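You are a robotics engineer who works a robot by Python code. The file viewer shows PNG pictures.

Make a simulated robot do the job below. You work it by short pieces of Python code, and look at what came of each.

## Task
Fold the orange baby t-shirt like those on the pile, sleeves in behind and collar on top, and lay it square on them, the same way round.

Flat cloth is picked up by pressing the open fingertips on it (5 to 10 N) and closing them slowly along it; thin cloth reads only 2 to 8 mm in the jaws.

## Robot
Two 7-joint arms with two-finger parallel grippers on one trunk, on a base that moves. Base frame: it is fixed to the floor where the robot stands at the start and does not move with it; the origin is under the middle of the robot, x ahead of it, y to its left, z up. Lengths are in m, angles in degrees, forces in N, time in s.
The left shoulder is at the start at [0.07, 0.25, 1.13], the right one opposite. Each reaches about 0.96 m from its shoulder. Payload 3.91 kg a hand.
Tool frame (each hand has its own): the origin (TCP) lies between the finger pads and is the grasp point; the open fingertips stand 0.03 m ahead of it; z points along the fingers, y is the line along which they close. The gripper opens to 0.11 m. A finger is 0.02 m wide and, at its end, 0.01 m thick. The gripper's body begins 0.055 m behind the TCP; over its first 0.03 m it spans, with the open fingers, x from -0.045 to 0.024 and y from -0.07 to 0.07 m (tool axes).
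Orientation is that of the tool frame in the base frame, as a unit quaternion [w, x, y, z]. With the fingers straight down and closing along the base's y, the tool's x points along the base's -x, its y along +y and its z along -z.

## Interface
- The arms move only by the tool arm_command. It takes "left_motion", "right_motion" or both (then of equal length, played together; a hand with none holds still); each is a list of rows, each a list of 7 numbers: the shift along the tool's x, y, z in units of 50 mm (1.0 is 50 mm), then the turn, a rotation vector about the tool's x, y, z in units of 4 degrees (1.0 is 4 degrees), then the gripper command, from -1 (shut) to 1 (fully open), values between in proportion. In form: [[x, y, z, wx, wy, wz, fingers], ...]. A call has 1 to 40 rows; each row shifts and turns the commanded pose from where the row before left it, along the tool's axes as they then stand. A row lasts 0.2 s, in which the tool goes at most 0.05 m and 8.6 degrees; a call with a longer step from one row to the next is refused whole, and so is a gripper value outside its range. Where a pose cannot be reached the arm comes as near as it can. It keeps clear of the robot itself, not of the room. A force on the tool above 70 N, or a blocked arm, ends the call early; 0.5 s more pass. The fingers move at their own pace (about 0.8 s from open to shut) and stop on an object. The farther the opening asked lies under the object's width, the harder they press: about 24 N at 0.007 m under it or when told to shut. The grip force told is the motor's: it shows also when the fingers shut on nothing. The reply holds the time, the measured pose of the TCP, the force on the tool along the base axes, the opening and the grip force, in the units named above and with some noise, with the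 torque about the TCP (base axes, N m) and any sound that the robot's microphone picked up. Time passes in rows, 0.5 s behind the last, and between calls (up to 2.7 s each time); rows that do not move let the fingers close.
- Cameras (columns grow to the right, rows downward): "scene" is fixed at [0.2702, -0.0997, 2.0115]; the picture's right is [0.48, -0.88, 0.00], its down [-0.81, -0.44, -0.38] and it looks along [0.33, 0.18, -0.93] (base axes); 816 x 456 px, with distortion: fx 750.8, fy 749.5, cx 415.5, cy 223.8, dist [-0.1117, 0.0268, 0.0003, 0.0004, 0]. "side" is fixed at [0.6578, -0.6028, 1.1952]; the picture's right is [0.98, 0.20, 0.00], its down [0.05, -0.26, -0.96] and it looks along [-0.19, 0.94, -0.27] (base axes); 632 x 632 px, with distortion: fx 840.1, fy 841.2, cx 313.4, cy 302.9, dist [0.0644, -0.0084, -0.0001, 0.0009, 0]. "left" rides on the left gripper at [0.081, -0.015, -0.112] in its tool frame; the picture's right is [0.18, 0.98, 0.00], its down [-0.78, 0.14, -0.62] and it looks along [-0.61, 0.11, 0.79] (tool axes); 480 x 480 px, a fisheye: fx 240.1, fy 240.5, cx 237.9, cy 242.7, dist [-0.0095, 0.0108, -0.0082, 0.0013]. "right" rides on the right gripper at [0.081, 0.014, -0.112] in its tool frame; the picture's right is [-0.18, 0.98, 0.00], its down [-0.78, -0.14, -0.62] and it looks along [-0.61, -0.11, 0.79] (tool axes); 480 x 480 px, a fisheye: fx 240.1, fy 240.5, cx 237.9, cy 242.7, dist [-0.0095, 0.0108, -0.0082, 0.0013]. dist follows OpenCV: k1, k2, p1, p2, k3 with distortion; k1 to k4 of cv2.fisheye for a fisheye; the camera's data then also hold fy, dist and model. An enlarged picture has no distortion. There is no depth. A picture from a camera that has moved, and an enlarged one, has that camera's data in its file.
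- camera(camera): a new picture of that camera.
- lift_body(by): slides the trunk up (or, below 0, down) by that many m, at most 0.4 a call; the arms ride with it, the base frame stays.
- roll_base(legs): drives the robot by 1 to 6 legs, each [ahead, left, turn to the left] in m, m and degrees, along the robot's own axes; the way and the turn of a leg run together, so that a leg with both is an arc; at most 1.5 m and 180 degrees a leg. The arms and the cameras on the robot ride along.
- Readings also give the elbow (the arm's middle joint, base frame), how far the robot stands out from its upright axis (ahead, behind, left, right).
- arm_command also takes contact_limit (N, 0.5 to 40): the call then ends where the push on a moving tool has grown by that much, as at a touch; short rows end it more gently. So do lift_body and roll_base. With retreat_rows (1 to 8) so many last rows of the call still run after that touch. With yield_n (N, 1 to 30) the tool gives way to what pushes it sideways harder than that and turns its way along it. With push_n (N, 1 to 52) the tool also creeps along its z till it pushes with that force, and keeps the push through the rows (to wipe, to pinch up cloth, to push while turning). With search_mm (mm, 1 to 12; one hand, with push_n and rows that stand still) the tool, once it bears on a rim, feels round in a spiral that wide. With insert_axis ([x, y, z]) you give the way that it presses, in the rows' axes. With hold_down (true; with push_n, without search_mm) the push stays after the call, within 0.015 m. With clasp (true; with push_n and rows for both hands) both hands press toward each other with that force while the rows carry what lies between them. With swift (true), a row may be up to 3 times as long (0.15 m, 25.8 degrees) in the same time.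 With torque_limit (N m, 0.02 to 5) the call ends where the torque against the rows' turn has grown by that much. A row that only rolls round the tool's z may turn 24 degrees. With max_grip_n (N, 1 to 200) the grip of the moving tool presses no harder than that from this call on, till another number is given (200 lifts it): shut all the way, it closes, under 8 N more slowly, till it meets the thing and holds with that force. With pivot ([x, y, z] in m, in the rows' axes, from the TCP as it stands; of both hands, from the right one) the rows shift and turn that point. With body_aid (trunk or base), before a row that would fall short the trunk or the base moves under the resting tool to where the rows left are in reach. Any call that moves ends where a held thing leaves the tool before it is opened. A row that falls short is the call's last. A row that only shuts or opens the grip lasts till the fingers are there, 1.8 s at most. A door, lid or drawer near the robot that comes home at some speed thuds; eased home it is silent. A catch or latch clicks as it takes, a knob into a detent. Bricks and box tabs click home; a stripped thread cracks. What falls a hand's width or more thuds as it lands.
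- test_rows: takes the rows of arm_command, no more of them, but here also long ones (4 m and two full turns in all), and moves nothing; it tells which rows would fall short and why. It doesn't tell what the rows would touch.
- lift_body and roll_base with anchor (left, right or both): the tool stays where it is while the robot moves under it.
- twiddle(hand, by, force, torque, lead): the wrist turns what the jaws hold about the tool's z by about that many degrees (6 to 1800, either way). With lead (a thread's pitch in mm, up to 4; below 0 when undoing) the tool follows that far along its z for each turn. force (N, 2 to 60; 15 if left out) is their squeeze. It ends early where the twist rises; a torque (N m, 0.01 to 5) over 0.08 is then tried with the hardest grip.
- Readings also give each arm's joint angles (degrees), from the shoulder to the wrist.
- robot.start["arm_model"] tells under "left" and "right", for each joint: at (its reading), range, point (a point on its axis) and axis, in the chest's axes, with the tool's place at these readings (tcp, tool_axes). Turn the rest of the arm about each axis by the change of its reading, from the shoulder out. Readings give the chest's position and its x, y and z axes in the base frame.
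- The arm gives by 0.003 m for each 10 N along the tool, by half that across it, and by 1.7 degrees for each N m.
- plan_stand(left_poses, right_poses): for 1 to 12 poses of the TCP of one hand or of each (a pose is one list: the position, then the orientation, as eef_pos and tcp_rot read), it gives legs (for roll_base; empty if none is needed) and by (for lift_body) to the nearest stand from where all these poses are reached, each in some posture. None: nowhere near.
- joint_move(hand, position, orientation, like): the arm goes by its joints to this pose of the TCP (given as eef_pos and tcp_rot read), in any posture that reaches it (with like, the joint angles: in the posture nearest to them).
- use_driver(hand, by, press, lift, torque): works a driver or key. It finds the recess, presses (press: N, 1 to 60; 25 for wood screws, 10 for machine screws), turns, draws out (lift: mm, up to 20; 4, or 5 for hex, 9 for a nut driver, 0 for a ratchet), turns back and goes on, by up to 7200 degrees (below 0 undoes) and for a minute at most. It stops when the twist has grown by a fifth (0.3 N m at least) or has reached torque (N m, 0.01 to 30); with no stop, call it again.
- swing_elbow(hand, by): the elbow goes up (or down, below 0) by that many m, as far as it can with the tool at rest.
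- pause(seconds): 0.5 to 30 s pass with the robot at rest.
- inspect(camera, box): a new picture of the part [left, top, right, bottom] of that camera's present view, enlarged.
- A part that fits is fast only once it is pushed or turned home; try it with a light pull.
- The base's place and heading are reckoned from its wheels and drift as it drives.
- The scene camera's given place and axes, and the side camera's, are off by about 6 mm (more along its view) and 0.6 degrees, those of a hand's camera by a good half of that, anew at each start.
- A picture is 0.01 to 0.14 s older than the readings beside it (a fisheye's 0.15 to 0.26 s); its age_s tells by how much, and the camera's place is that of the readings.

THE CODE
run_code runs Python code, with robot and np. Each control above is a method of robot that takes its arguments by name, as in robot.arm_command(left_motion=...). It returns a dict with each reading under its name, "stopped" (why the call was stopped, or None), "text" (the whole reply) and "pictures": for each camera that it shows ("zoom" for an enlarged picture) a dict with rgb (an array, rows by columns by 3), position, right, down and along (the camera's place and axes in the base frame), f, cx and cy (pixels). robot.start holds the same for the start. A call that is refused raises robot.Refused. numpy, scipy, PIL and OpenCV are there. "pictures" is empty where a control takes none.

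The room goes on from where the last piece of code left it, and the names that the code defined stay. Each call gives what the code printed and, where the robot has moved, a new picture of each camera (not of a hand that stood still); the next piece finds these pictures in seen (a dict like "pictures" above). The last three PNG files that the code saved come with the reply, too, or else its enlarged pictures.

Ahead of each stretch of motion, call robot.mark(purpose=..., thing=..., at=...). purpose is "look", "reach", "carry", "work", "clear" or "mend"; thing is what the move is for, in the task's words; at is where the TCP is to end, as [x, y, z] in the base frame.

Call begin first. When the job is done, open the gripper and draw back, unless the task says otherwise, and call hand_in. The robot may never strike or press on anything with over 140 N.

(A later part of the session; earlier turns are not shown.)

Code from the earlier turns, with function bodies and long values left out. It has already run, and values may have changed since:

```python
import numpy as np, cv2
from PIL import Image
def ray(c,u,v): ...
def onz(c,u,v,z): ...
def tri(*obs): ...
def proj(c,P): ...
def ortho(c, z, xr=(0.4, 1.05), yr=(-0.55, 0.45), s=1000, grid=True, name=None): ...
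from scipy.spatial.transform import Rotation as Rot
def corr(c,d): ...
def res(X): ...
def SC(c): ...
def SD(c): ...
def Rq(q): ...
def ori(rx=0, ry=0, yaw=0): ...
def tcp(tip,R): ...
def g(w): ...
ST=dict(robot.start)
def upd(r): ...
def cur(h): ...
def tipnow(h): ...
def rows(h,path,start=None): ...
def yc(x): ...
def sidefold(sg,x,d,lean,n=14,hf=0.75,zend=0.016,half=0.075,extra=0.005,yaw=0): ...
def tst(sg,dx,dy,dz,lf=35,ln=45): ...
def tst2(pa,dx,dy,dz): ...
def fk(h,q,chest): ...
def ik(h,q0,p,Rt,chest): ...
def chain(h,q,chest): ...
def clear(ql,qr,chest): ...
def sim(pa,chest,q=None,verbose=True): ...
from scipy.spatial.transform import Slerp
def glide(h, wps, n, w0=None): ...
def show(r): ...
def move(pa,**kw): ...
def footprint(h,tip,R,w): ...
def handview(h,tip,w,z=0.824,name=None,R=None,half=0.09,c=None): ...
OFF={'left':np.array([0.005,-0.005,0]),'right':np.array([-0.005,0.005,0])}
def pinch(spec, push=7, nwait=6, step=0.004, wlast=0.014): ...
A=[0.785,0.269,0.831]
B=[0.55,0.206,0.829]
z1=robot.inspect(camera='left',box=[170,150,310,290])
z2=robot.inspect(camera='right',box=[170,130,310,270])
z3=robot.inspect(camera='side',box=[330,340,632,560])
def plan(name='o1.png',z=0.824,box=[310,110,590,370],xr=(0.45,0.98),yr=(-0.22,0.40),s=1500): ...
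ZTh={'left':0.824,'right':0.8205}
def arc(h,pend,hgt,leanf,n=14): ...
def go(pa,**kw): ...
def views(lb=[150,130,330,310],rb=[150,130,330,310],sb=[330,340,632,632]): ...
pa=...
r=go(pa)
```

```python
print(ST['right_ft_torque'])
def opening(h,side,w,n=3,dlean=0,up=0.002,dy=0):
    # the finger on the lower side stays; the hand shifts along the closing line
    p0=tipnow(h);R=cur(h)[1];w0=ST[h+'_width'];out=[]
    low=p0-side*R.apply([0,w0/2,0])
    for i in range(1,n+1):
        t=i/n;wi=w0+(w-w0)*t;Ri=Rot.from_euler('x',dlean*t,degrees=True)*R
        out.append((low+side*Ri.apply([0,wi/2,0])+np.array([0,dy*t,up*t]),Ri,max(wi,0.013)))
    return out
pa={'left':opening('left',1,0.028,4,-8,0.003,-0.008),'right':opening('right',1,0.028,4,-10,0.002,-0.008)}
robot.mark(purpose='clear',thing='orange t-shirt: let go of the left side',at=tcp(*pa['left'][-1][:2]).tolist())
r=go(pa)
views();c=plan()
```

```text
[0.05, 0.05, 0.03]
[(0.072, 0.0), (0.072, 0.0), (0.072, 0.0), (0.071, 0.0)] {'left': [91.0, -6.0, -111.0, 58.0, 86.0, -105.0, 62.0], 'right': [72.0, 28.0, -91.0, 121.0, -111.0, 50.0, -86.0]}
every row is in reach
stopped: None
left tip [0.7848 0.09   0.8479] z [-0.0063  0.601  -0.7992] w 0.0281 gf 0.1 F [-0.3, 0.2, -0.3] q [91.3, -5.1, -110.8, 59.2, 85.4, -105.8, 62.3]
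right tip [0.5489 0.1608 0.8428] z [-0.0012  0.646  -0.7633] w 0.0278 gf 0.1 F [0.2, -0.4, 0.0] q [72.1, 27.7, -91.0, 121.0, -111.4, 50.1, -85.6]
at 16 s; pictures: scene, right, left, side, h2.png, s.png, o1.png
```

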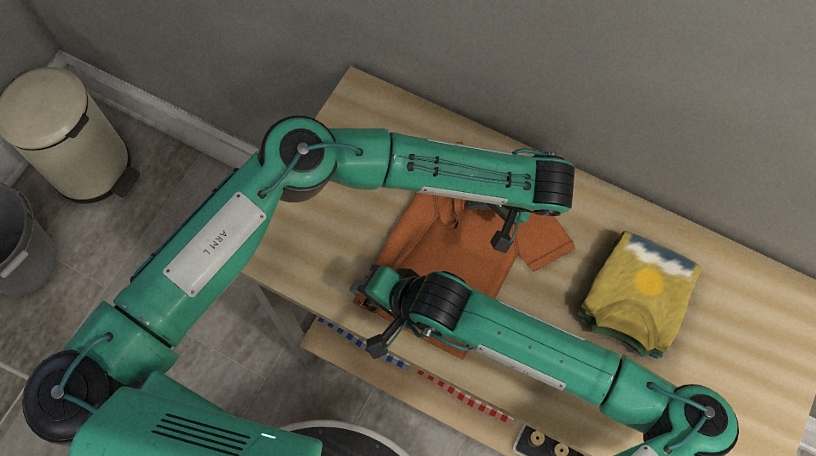

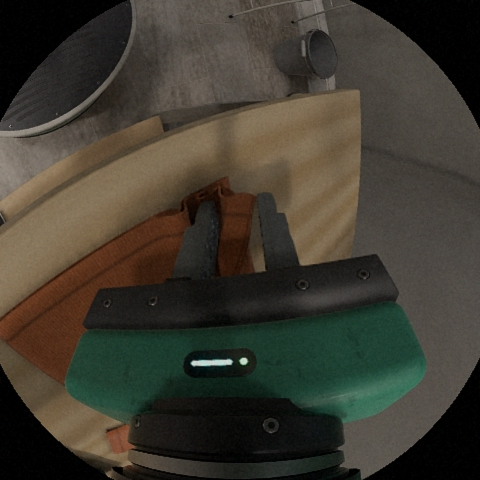

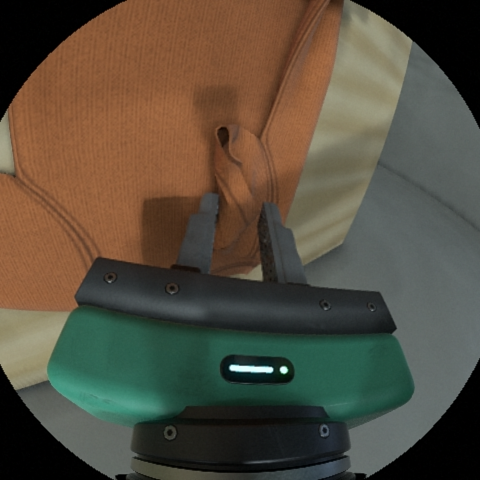

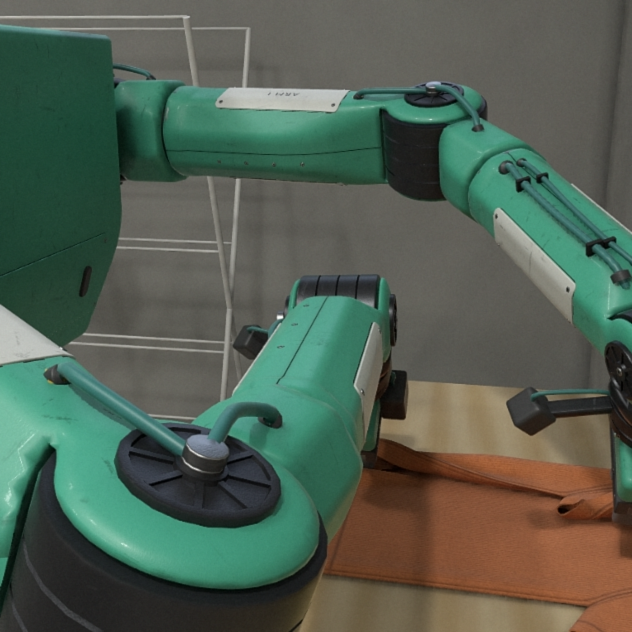

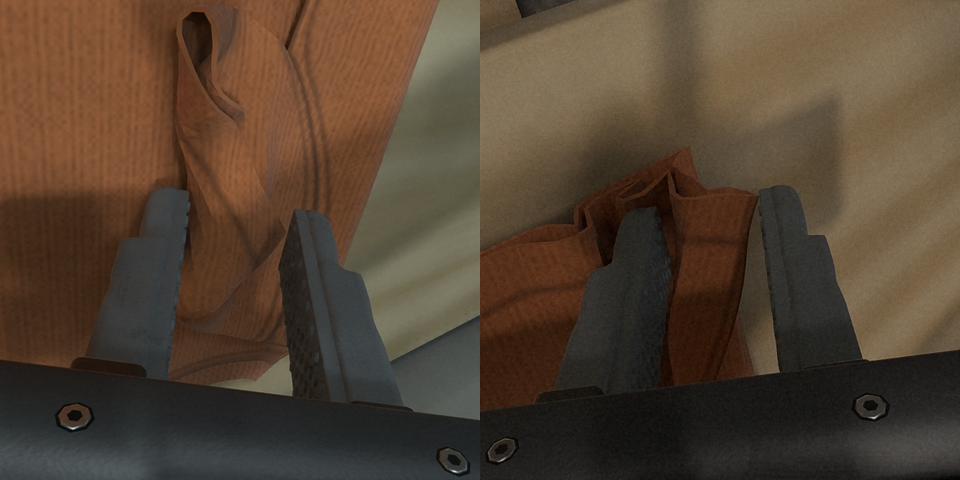

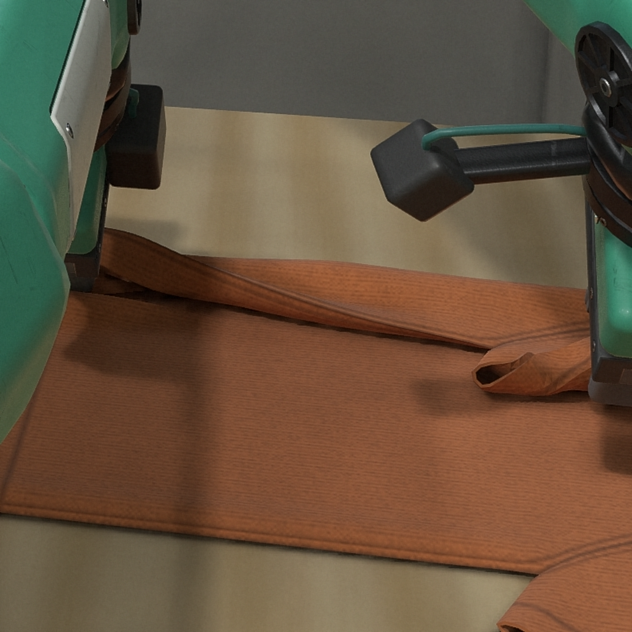

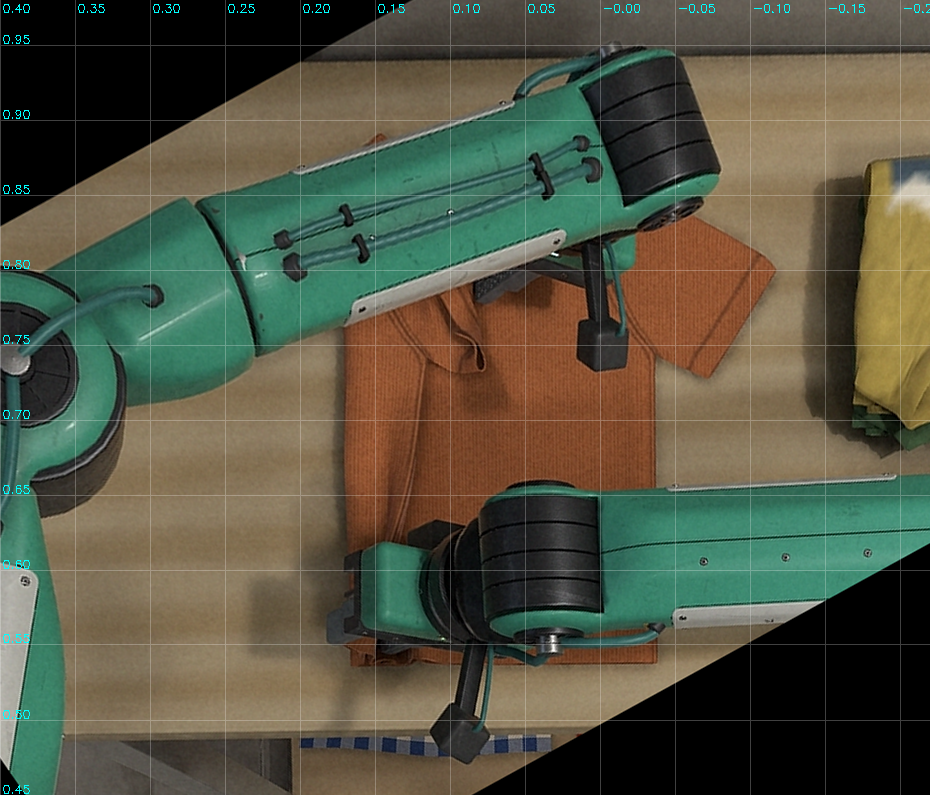

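```python
def section(c,axis,val,ar,zr=(0.81,0.88),s=6000,name=None,marks=()):
    # axis 'x': plane x=val, picture left=+y ; axis 'y': plane y=val, picture right=+x
    H=int((zr[1]-zr[0])*s);W=int((ar[1]-ar[0])*s)
    zs_=zr[1]-(np.arange(H)+.5)/s
    a=ar[1]-(np.arange(W)+.5)/s if axis=='x' else ar[0]+(np.arange(W)+.5)/s
    Z,A_=np.meshgrid(zs_,a,indexing='ij');V=np.full(Z.size,val)
    Pn=np.stack([V,A_.ravel(),Z.ravel()],1) if axis=='x' else np.stack([A_.ravel(),V,Z.ravel()],1)
    uv=proj(c,Pn).astype(np.float32)
    im=cv2.remap(np.ascontiguousarray(c['rgb']),uv[:,0].reshape(H,W),uv[:,1].reshape(H,W),cv2.INTER_CUBIC)
    im=np.clip(im.astype(float)*1.5,0,255).astype(np.uint8);ov=im.copy()
    for z in np.arange(np.ceil(zr[0]*100)/100,zr[1],0.01):
        r=int((zr[1]-z)*s);cv2.line(ov,(0,r),(W,r),(255,255,255),1)
        for I in(im,ov):cv2.putText(I,'%.2f'%z,(2,r-2),0,0.4,(0,255,255),1)
    for y in np.arange(np.ceil(ar[0]*100)/100,ar[1],0.01):
        q=int(((ar[1]-y) if axis=='x' else (y-ar[0]))*s);cv2.line(ov,(q,0),(q,H),(255,255,255),1)
        for I in(im,ov):cv2.putText(I,'%.2f'%y,(q+2,12),0,0.4,(0,255,255),1)
    im=cv2.addWeighted(im,0.75,ov,0.25,0)
    if name:Image.fromarray(im).save(name)
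    return im
zr_=robot.inspect(camera='right',box=[160,150,290,280])['pictures']['zoom']
section(zr_,'x',0.531,(0.10,0.21),name='o1.png',s=8000)
zl_=robot.inspect(camera='left',box=[160,110,340,290])['pictures']['zoom']
ortho(zl_,0.832,(0.70,0.88),(0.02,0.20),3500,name='o2.png')
for h in('left','right'):
    print(h,[tipnow(h)+s*cur(h)[1].apply([0,ST[h+'_width']/2,0]) for s in(1,-1)])
```

```text
left [array([0.7849, 0.1013, 0.8564]), array([0.7847, 0.0788, 0.8395])]
right [array([0.5489, 0.1714, 0.8518]), array([0.5488, 0.1502, 0.8338])]
at 16 s; pictures: o1.png, o2.png
```

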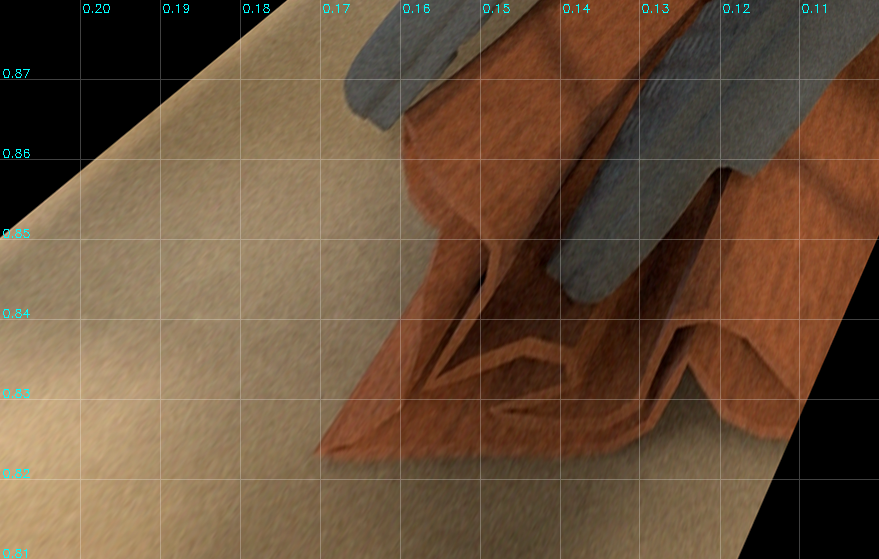

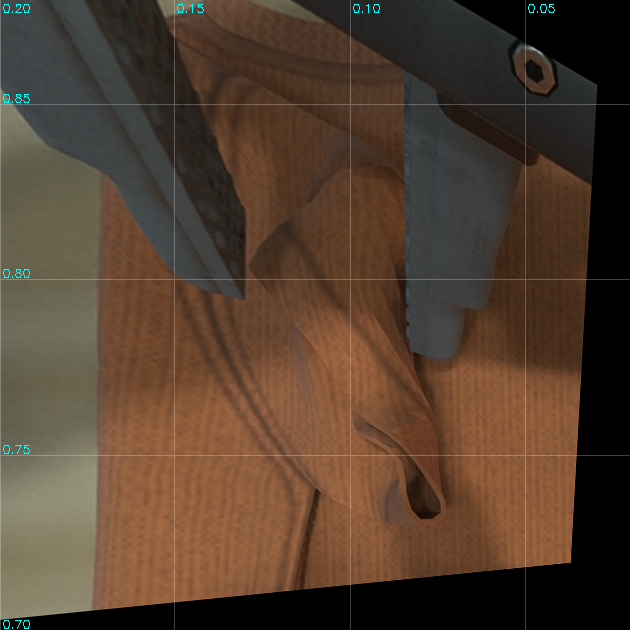

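```python
za=SC(robot.inspect(camera='scene',box=[420,180,490,240])['pictures']['zoom'])
zb=robot.inspect(camera='left',box=[190,115,310,275])['pictures']['zoom']
zc=SD(robot.inspect(camera='side',box=[530,450,632,550])['pictures']['zoom'])
```

```text
at 16 s; pictures: 064_zoom.png, 065_zoom.png, 066_zoom.png
```

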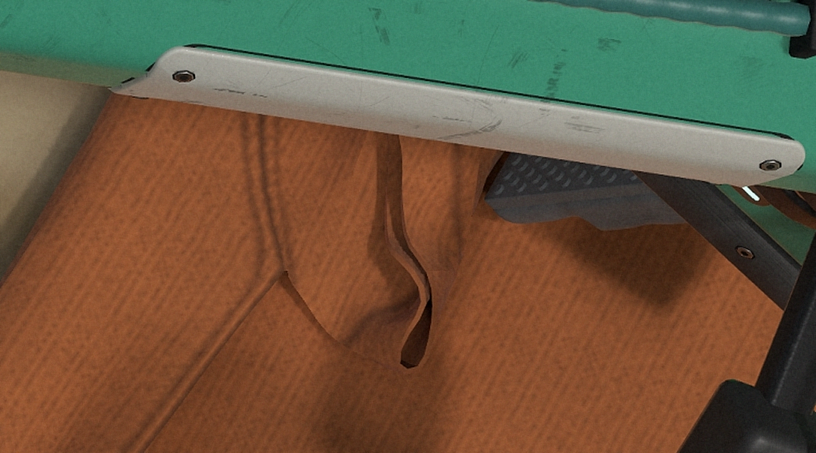

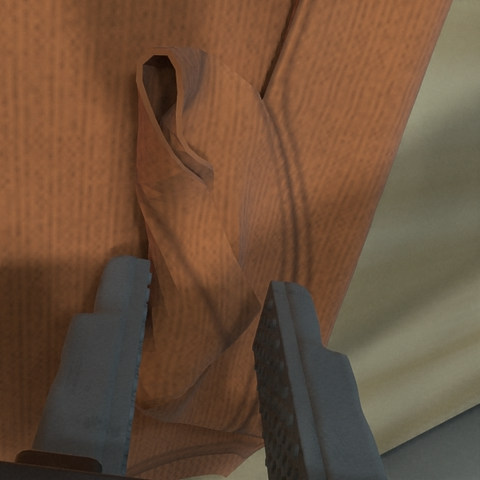

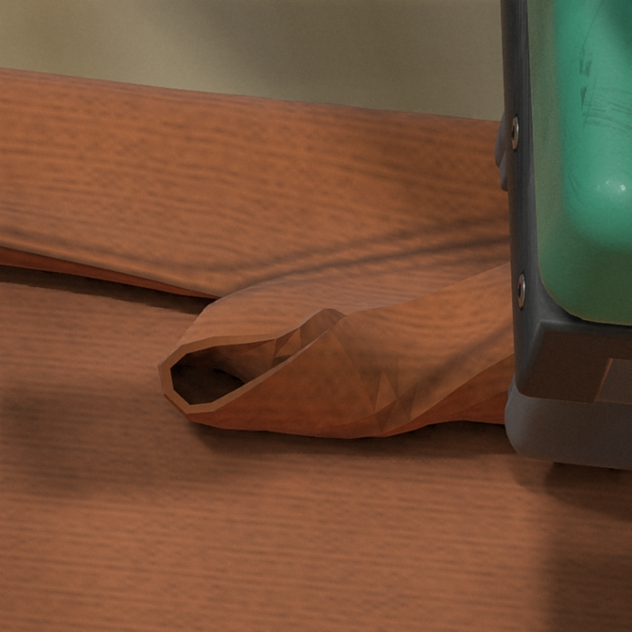

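```python
zbt=dict(zb);zbt['position']=zb['position']-OFF['left']-np.array([0,0,0.004])
print('kink',tri((za,395,240),(zbt,213,180),(zc,343,317)))
print('corner',tri((za,405,366),(zbt,157,53),(zc,162,372)))
print('pit',tri((za,286,272),(zbt,263,98),(zc,217,298)))
for z in(0.834,0.84,0.846,0.852):
    p=onz(zbt,242,268,z);print(z,p,proj(za,p),proj(zc,p), onz(zbt,258,305,z))
```

```text
kink (array([0.7519, 0.0935, 0.8393]), [0.0021, 0.0022, 0.0005])
corner (array([0.7267, 0.0768, 0.8368]), [0.002, 0.0022, 0.0004])
pit (array([0.7368, 0.1127, 0.8304]), [0.0018, 0.0022, 0.0007])
0.834 [0.7786 0.1154 0.834 ] [[357.7881 120.9793]] [[519.8244 292.2725]] [0.7928 0.1258 0.834 ]
0.84 [0.7745 0.1092 0.84  ] [[374.3093 136.1536]] [[498.6803 271.6818]] [0.788  0.1191 0.84  ]
0.846 [0.7703 0.103  0.846 ] [[391.0387 151.5191]] [[477.1551 250.7199]] [0.7831 0.1123 0.846 ]
0.852 [0.7662 0.0968 0.852 ] [[407.9802 167.0795]] [[455.2384 229.3767]] [0.7782 0.1056 0.852 ]
at 16 s; pictures: none, as the robot has not moved
```

```python
def seq(h,legs):
    # legs: [(tip,R,w,nrows)], straight pieces from the present pose
    p=tipnow(h);R=cur(h)[1];w=ST[h+'_width'];out=[]
    for q,Rn,wn,n in legs:
        q=np.array(q,float);sl=Slerp([0,1],Rot.concatenate([R,Rn]))
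        for i in range(1,n+1):
            t=i/n;wi=w+(wn-w)*t
            if wn==0 and wi<0.013: wi=0
            out.append((p+(q-p)*t,sl(t),wi))
        p,R,w=q,Rn,wn
    return out
pa={'left':seq('left',[([0.787,0.100,0.850],ori(rx=20),0.052,3),([0.787,0.102,0.8385],ori(rx=0),0.052,3),([0.787,0.025,0.837],ori(rx=0),0.052,7),([0.787,0.005,0.86],ori(rx=0),0.04,2)]),
    'right':seq('right',[([0.550,0.166,0.843],ori(rx=22),0.034,3),([0.550,0.167,0.838],ori(rx=5),0.034,3),([0.550,0.166,0.838],ori(rx=5),0,6),([0.550,0.166,0.838],ori(rx=5),0,3)])}
robot.mark(purpose='mend',thing='orange t-shirt: smooth the curled left sleeve, take the rucked hem edge',at=tcp(*pa['right'][-1][:2]).tolist())
r=go(pa)
views(lb=[170,130,400,360]);c=plan()
```

```text
[(0.072, 0.0), (0.071, 0.0), (0.07, 0.0), (0.07, 0.0), (0.069, 0.0), (0.068, 0.0), (0.064, 0.0), (0.06, 0.0), (0.056, 0.0), (0.051, 0.0), (0.046, 0.0), (0.042, 0.0), (0.038, 0.0), (0.036, 0.0), (0.033, 0.0)] {'left': [88.0, 4.0, -96.0, 67.0, 91.0, -84.0, 63.0], 'right': [85.0, 8.0, -97.0, 108.0, -98.0, 79.0, -79.0]}
every row is in reach
stopped: None
left tip [0.7868 0.0048 0.8602] z [ 0.002 -0.002 -1.   ] w 0.0403 gf 0.0 F [0.3, -0.3, -0.1] q [89.5, 4.3, -96.8, 68.4, 91.8, -83.2, 64.3]
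right tip [0.5504 0.1646 0.8382] z [ 0.0001  0.078  -0.997 ] w 0.0029 gf 24.4 F [0.3, 0.3, -0.1] q [86.1, 7.7, -97.2, 108.8, -97.4, 79.6, -78.3]
at 20 s; pictures: scene, right, left, side, h2.png, s.png, o1.png
```

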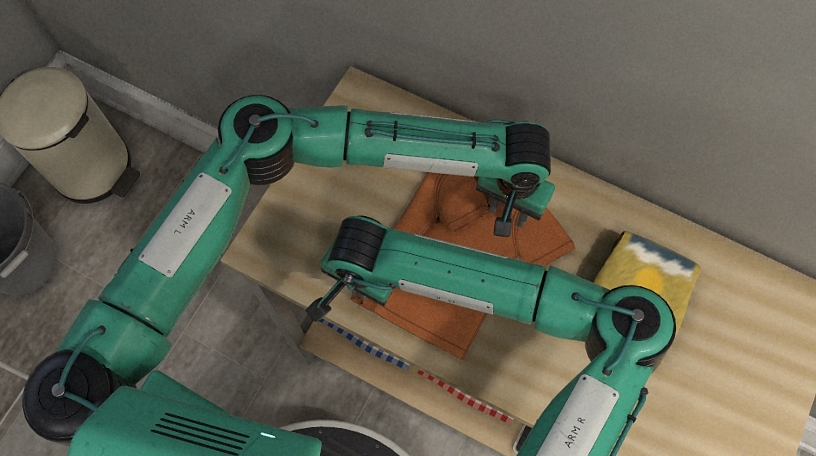

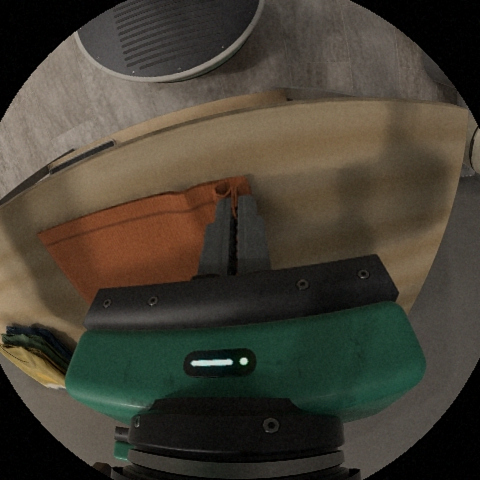

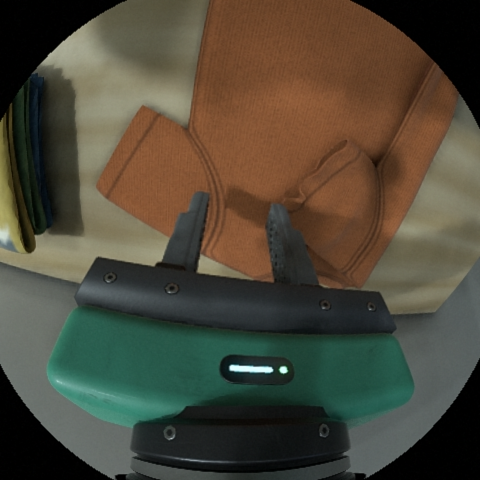

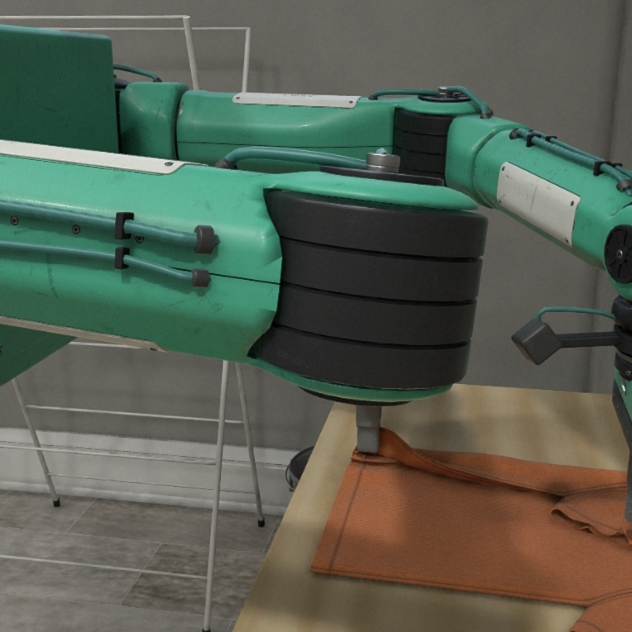

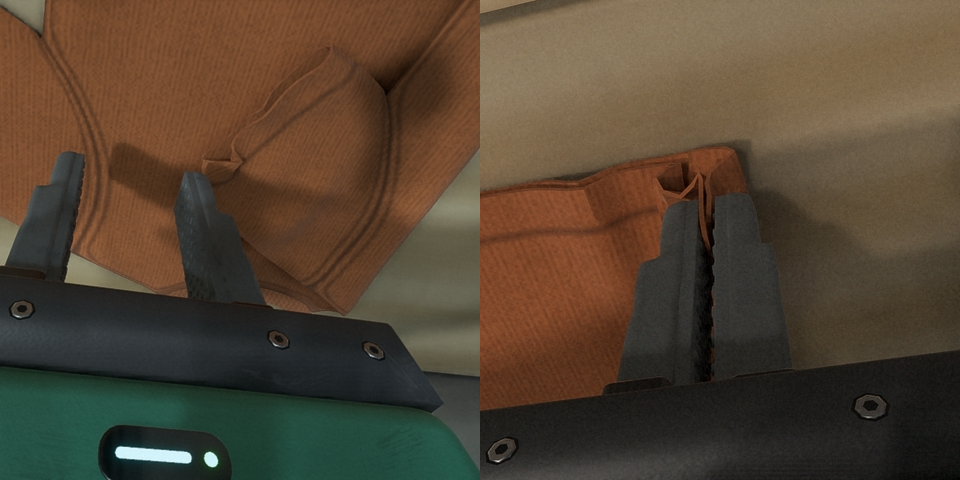

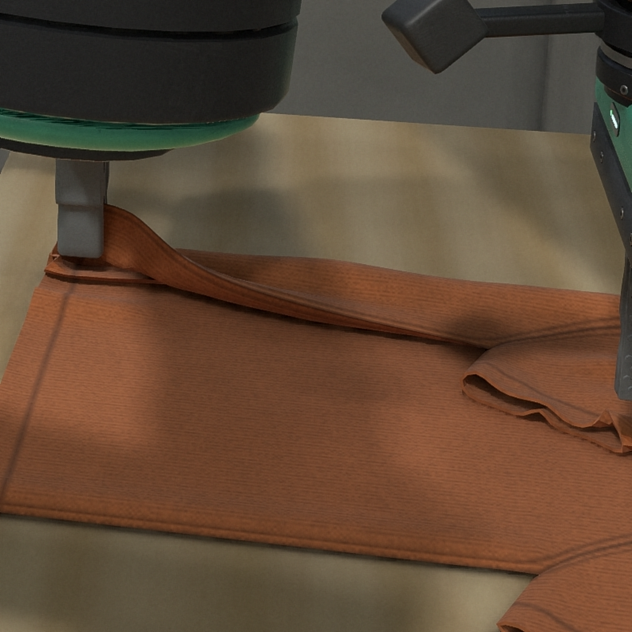

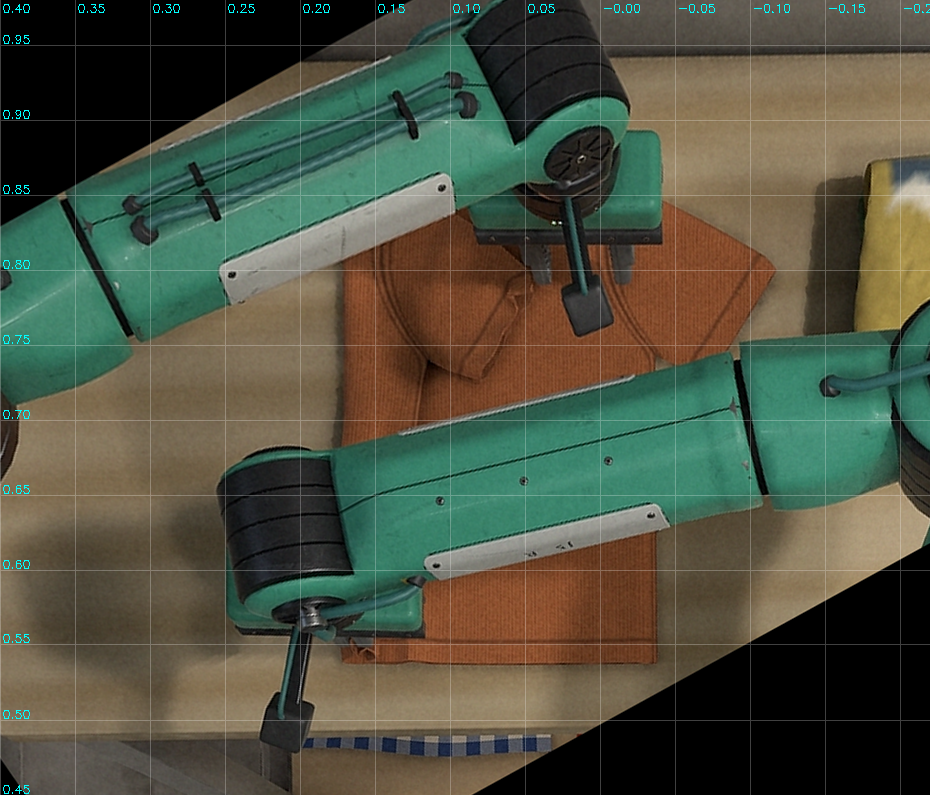

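```python
pa={'right':glide('right',[([0.553,0.186,0.859],ori(rx=0),0),([0.552,0.168,0.861],ori(rx=18),0),([0.550,0.150,0.850],ori(rx=32),0),([0.549,0.143,0.839],ori(rx=40),0)],12,0)}
robot.mark(purpose='work',thing='orange t-shirt: lay the left hem edge over',at=tcp(*pa['right'][-1][:2]).tolist())
r=go(pa)
views(lb=[170,130,400,360]);c=plan()
ch=np.array(ST['chest position'])
for ln in (25,35,45):
    pa={'left':[([0.79,-0.07,0.85],ori(),.03),([0.79,-0.06,0.826],ori(),.03),([0.79,0.02,0.89],ori(rx=-20),0),([0.79,0.10,0.84],ori(rx=-40),0)],
        'right':[([0.55,-0.01,0.85],ori(),.03),([0.55,0,0.823],ori(),.03),([0.55,0.02,0.86],ori(rx=-ln/2),0),([0.55,0.045,0.84],ori(rx=-ln),0)]}
    sim(pa,ch);print(ln,robot.test_rows(**{h+'_motion':rows(h,pa[h]) for h in pa})['text'])
```

```text
[(0.026, 0.0), (0.017, 0.0), (0.011, 0.0), (0.018, 0.0), (0.032, 0.0), (0.045, 0.0), (0.059, 0.0), (0.073, 0.0), (0.074, 0.0), (0.075, 0.0), (0.074, 0.0), (0.074, 0.0)] {'left': [90.0, 4.0, -97.0, 68.0, 92.0, -83.0, 64.0], 'right': [71.0, 31.0, -91.0, 122.0, -110.0, 49.0, -88.0]}
every row is in reach
stopped: None
left tip [0.7866 0.0039 0.8601] z [ 0.002 -0.002 -1.   ] w 0.0403 gf 0.2 F [0.5, -0.1, -0.3] q [89.5, 4.2, -96.8, 68.3, 91.8, -83.2, 64.3]
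right tip [0.5491 0.1438 0.8386] z [ 0.0005  0.646  -0.7633] w 0.0029 gf 23.9 F [0.1, 0.1, -0.1] q [71.3, 30.4, -91.0, 122.2, -111.1, 49.7, -87.7]
[(0.064, 0.0), (0.065, 0.0), (0.085, 0.0), (0.106, 0.0)] {'left': [71.0, 32.0, -79.0, 83.0, 103.0, -59.0, 41.0], 'right': [91.0, 8.0, -105.0, 109.0, -89.0, 100.0, -79.0]}
25 every row is in reach
[(0.064, 0.0), (0.065, 0.0), (0.084, 0.0), (0.094, 0.0)] {'left': [71.0, 32.0, -79.0, 83.0, 103.0, -59.0, 41.0], 'right': [91.0, 2.0, -108.0, 104.0, -86.0, 107.0, -78.0]}
35 every row is in reach
[(0.064, 0.0), (0.065, 0.0), (0.081, 0.0), (0.085, 0.0)] {'left': [71.0, 32.0, -79.0, 83.0, 103.0, -59.0, 41.0], 'right': [90.0, -3.0, -111.0, 98.0, -84.0, 113.0, -78.0]}
45 every row is in reach
at 24 s; pictures: scene, right, side, h2.png, s.png, o1.png
```

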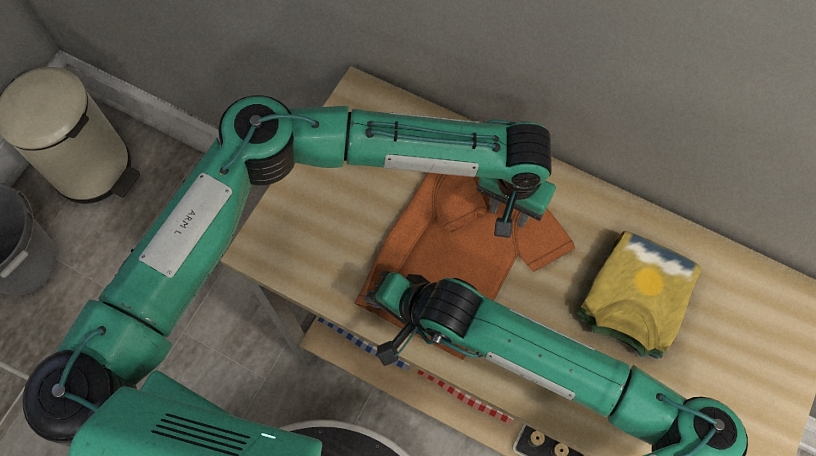

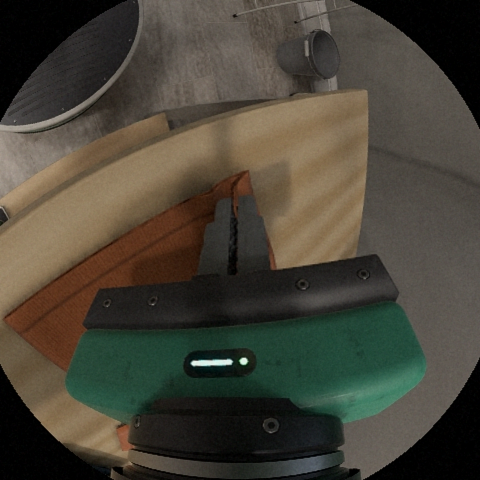

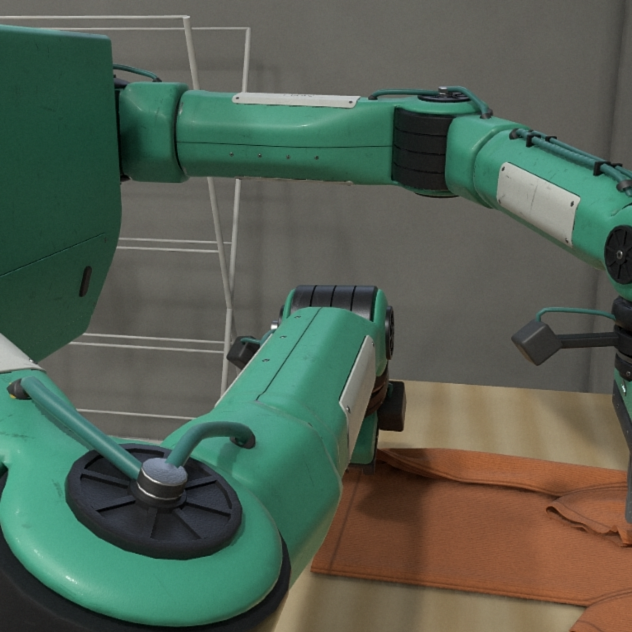

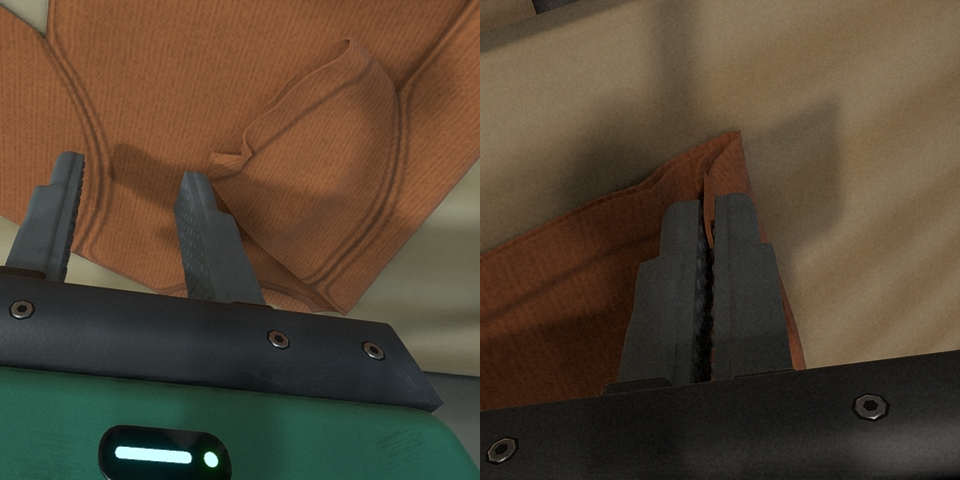

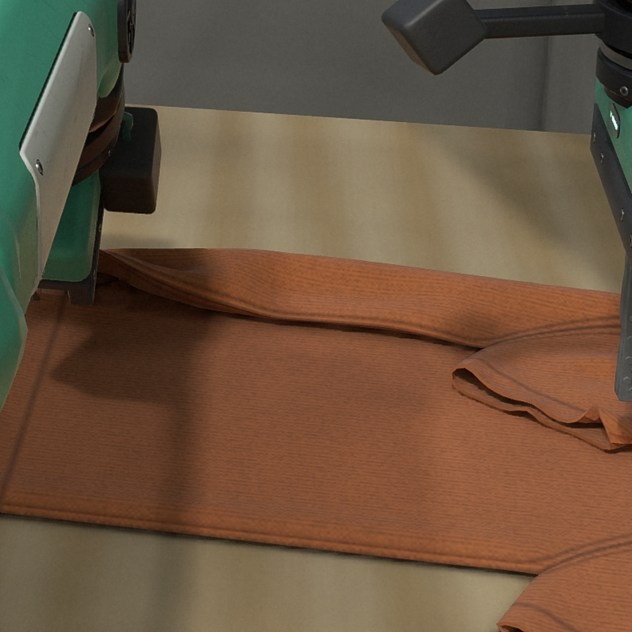

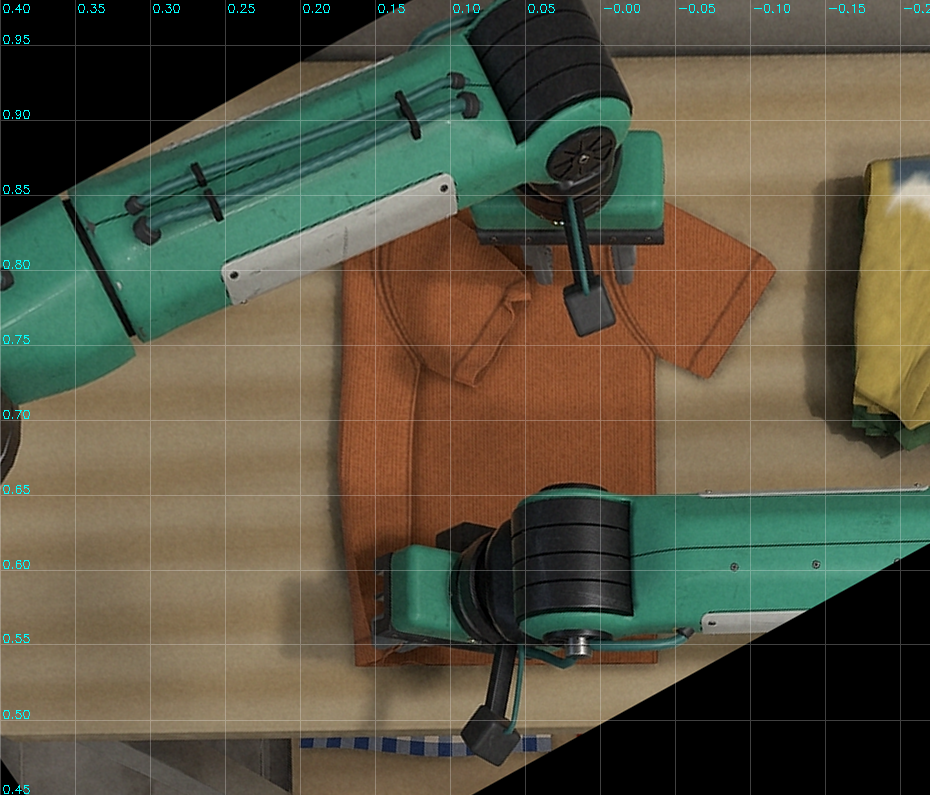

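```python
cl=robot.camera(camera='left')['pictures']['left']
print(onz(cl,96,186,.827),onz(cl,142,105,.827),onz(cl,190,131,.827))
pr=seq('right',[([0.549,0.147,0.846],ori(rx=30),0.026,2),([0.549,0.138,0.840],ori(rx=8),0.026,3),([0.549,0.118,0.836],ori(rx=0),0.026,2),([0.549,0.09,0.836],ori(rx=0),0.026,2),([0.549,0.04,0.85],ori(rx=0),0.026,2),([0.549,-0.005,0.848],ori(),0.026,2),([0.549,-0.012,0.840],ori(),0.026,2)])
pl=[(tipnow('left'),cur('left')[1],0.04)]*9+glide('left',[([0.787,-0.05,0.86],ori(),0.032),([0.787,-0.082,0.845],ori(),0.030)],6)
pa={'left':pl,'right':pr}
robot.mark(purpose='reach',thing='orange t-shirt, right sleeve and right hem corner',at=tcp(*pa['right'][-1][:2]).tolist())
r=go(pa)
im=np.hstack([handview('left',[0.787,-0.082],.030,z=0.827,c=r['pictures']['left']),handview('right',[0.549,-0.012],.026,z=0.823,c=r['pictures']['right'])]);Image.fromarray(im).save('h.png')
z3=robot.inspect(camera='side',box=[290,340,632,632]);Image.fromarray(z3['pictures']['zoom']['rgb']).save('s.png')
c=plan()
```

```text
[ 0.8007 -0.1223  0.827 ] [ 0.7288 -0.0782  0.827 ] [ 0.7457 -0.0398  0.827 ]
[(0.078, 0.0), (0.078, 0.0), (0.076, 0.0), (0.064, 0.0), (0.051, 0.0), (0.049, 0.0), (0.047, 0.0), (0.054, 0.0), (0.061, 0.0), (0.065, 0.0), (0.067, 0.0), (0.069, 0.0), (0.07, 0.0), (0.063, 0.0), (0.059, 0.0)] {'left': [87.0, -10.0, -97.0, 52.0, 92.0, -83.0, 61.0], 'right': [88.0, 32.0, -100.0, 125.0, -98.0, 82.0, -86.0]}
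every row is in reach
stopped: None
left tip [ 0.7869 -0.0816  0.8451] z [-0.002  0.004 -1.   ] w 0.0302 gf 0.1 F [0.4, 0.2, -0.1] q [87.0, -9.0, -96.7, 53.0, 91.2, -83.3, 62.1]
right tip [ 0.5491 -0.0125  0.8402] z [-0.002  0.    -1.   ] w 0.0258 gf 0.1 F [-0.2, 0.1, 0.1] q [88.2, 31.9, -100.5, 125.3, -98.1, 81.6, -85.8]
Traceback (most recent call last):
  File "code21", line 9, in <module>
    im=np.hstack([handview('left',[0.787,-0.082],.030,z=0.827,c=r['pictures']['left']),handview('right',[0.549,-0.012],.026,z=0.823,c=r['pictures']['right'])]);Image.fromarray(im).save('h.png')
                                                                ~~~~~~~~~~~~~^^^^^^^^
KeyError: 'left'
at 28 s; pictures: scene, right, left, side
```

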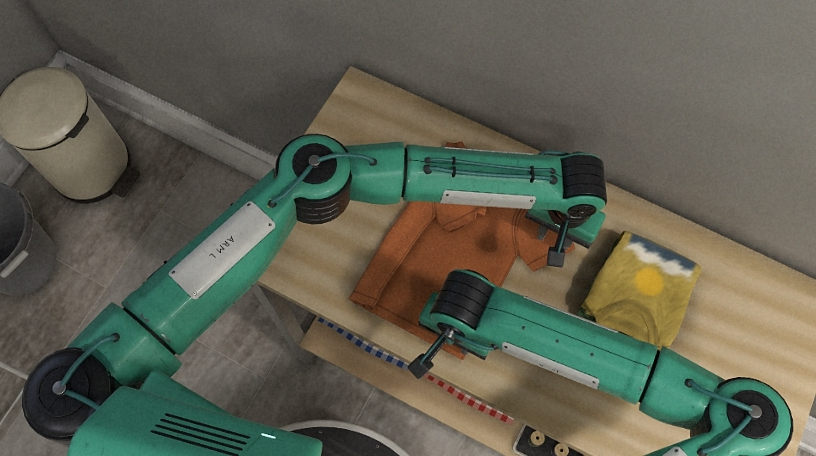

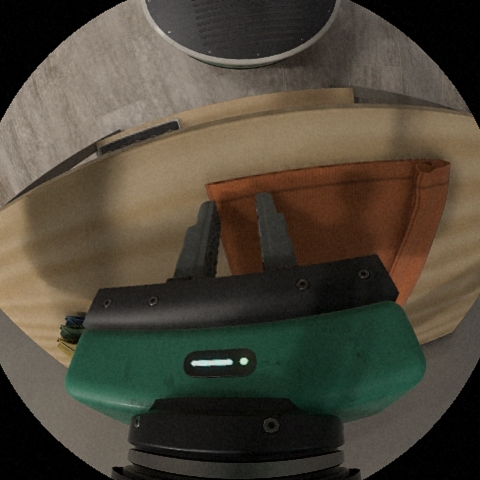

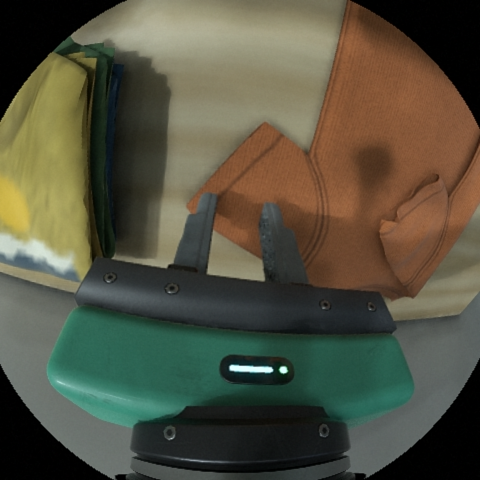

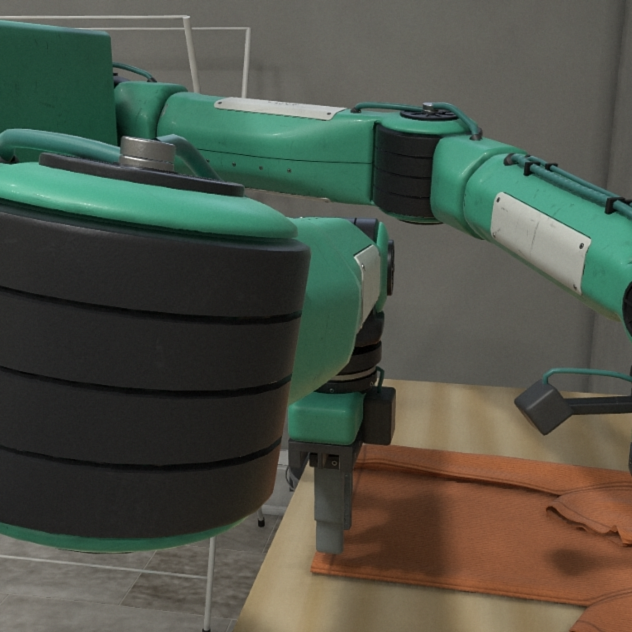

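```python
im=np.hstack([handview('left',[0.787,-0.082],.030,z=0.827),handview('right',[0.549,-0.012],.026,z=0.823)]);Image.fromarray(im).save('h.png')
c=plan()
ortho(seen['left'],0.875,(0.62,0.90),(-0.36,-0.10),2000,name='o2.png');
```

```text
at 28 s; pictures: h.png, o1.png, o2.png
```

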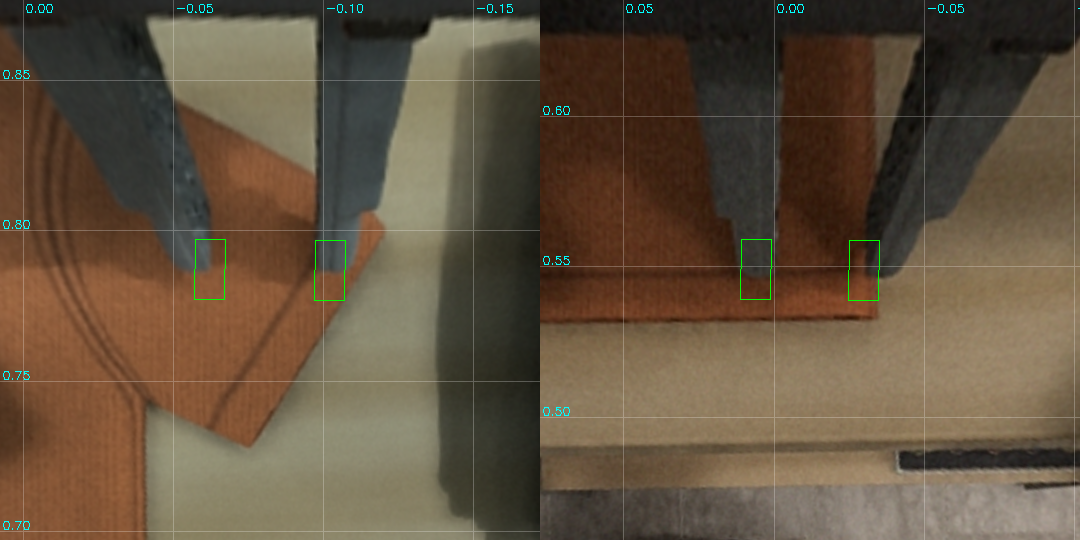

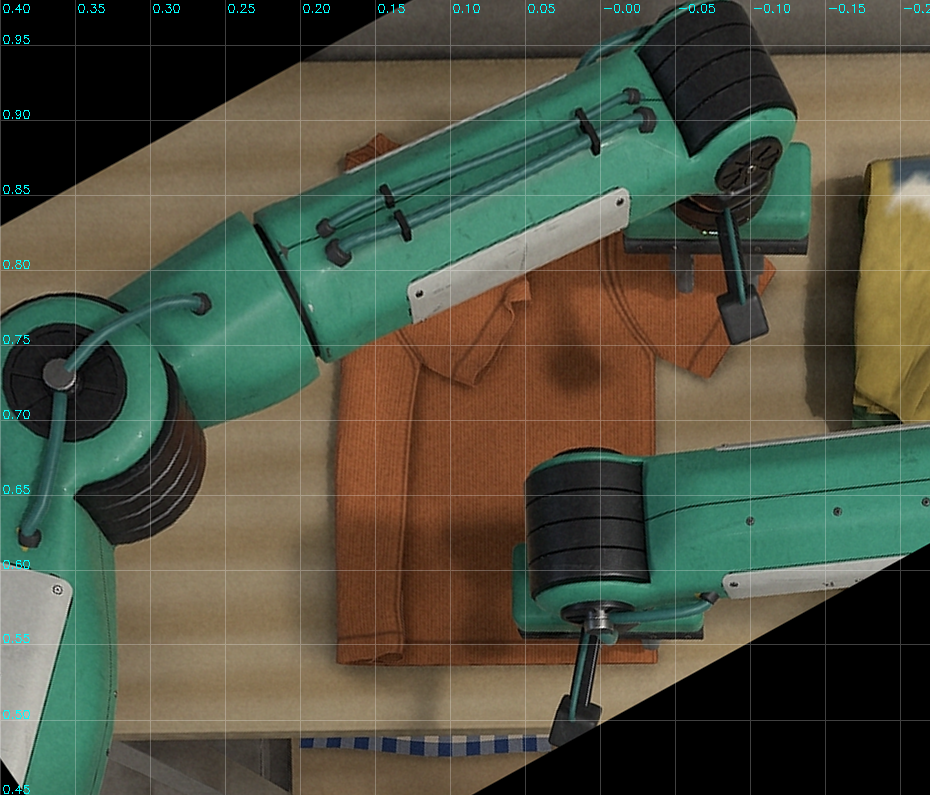

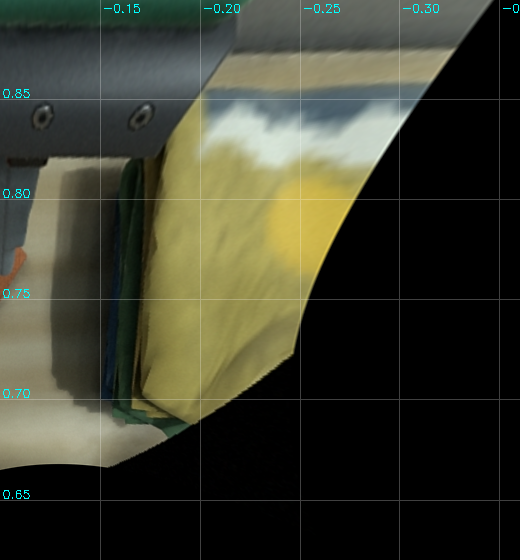

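```python
move({'left':glide('left',[([0.788,-0.084,0.831],ori(),0.030)],2,0.030),'right':glide('right',[([0.549,-0.0145,0.828],ori(),0.026)],2,0.026)})
r=pinch({'left':(0.030,1),'right':(0.026,1)},nwait=5)
views(lb=[170,130,330,290],rb=[170,130,330,290],sb=[290,400,522,632]);c=plan()
```

```text
stopped: None
left tip [ 0.7882 -0.084   0.8309] z [-0.002  0.004 -1.   ] w 0.0302 gf 0.0 F [0.5, -0.5, -0.3] q [85.8, -9.8, -97.0, 51.6, 90.4, -82.5, 61.5]
right tip [ 0.5488 -0.0139  0.8278] z [-0.004  0.002 -1.   ] w 0.0258 gf 0.0 F [0.1, 0.1, 0.3] q [87.1, 32.1, -101.4, 125.1, -99.7, 80.9, -85.9]
stopped: None
left tip [ 0.7877 -0.0733  0.8261] z [-0.    -0.006 -1.   ] w 0.0038 gf 2.9 F [-0.4, -2.6, 8.4] q [85.2, -7.7, -96.8, 53.9, 89.8, -81.8, 61.9]
right tip [ 0.5485 -0.0046  0.8225] z [ 0.006  0.    -1.   ] w 0.0052 gf 3.2 F [0.0, -1.7, 4.8] q [86.4, 30.4, -101.6, 124.2, -100.7, 80.8, -85.3]
at 32 s; pictures: scene, right, left, side, h2.png, s.png, o1.png
```

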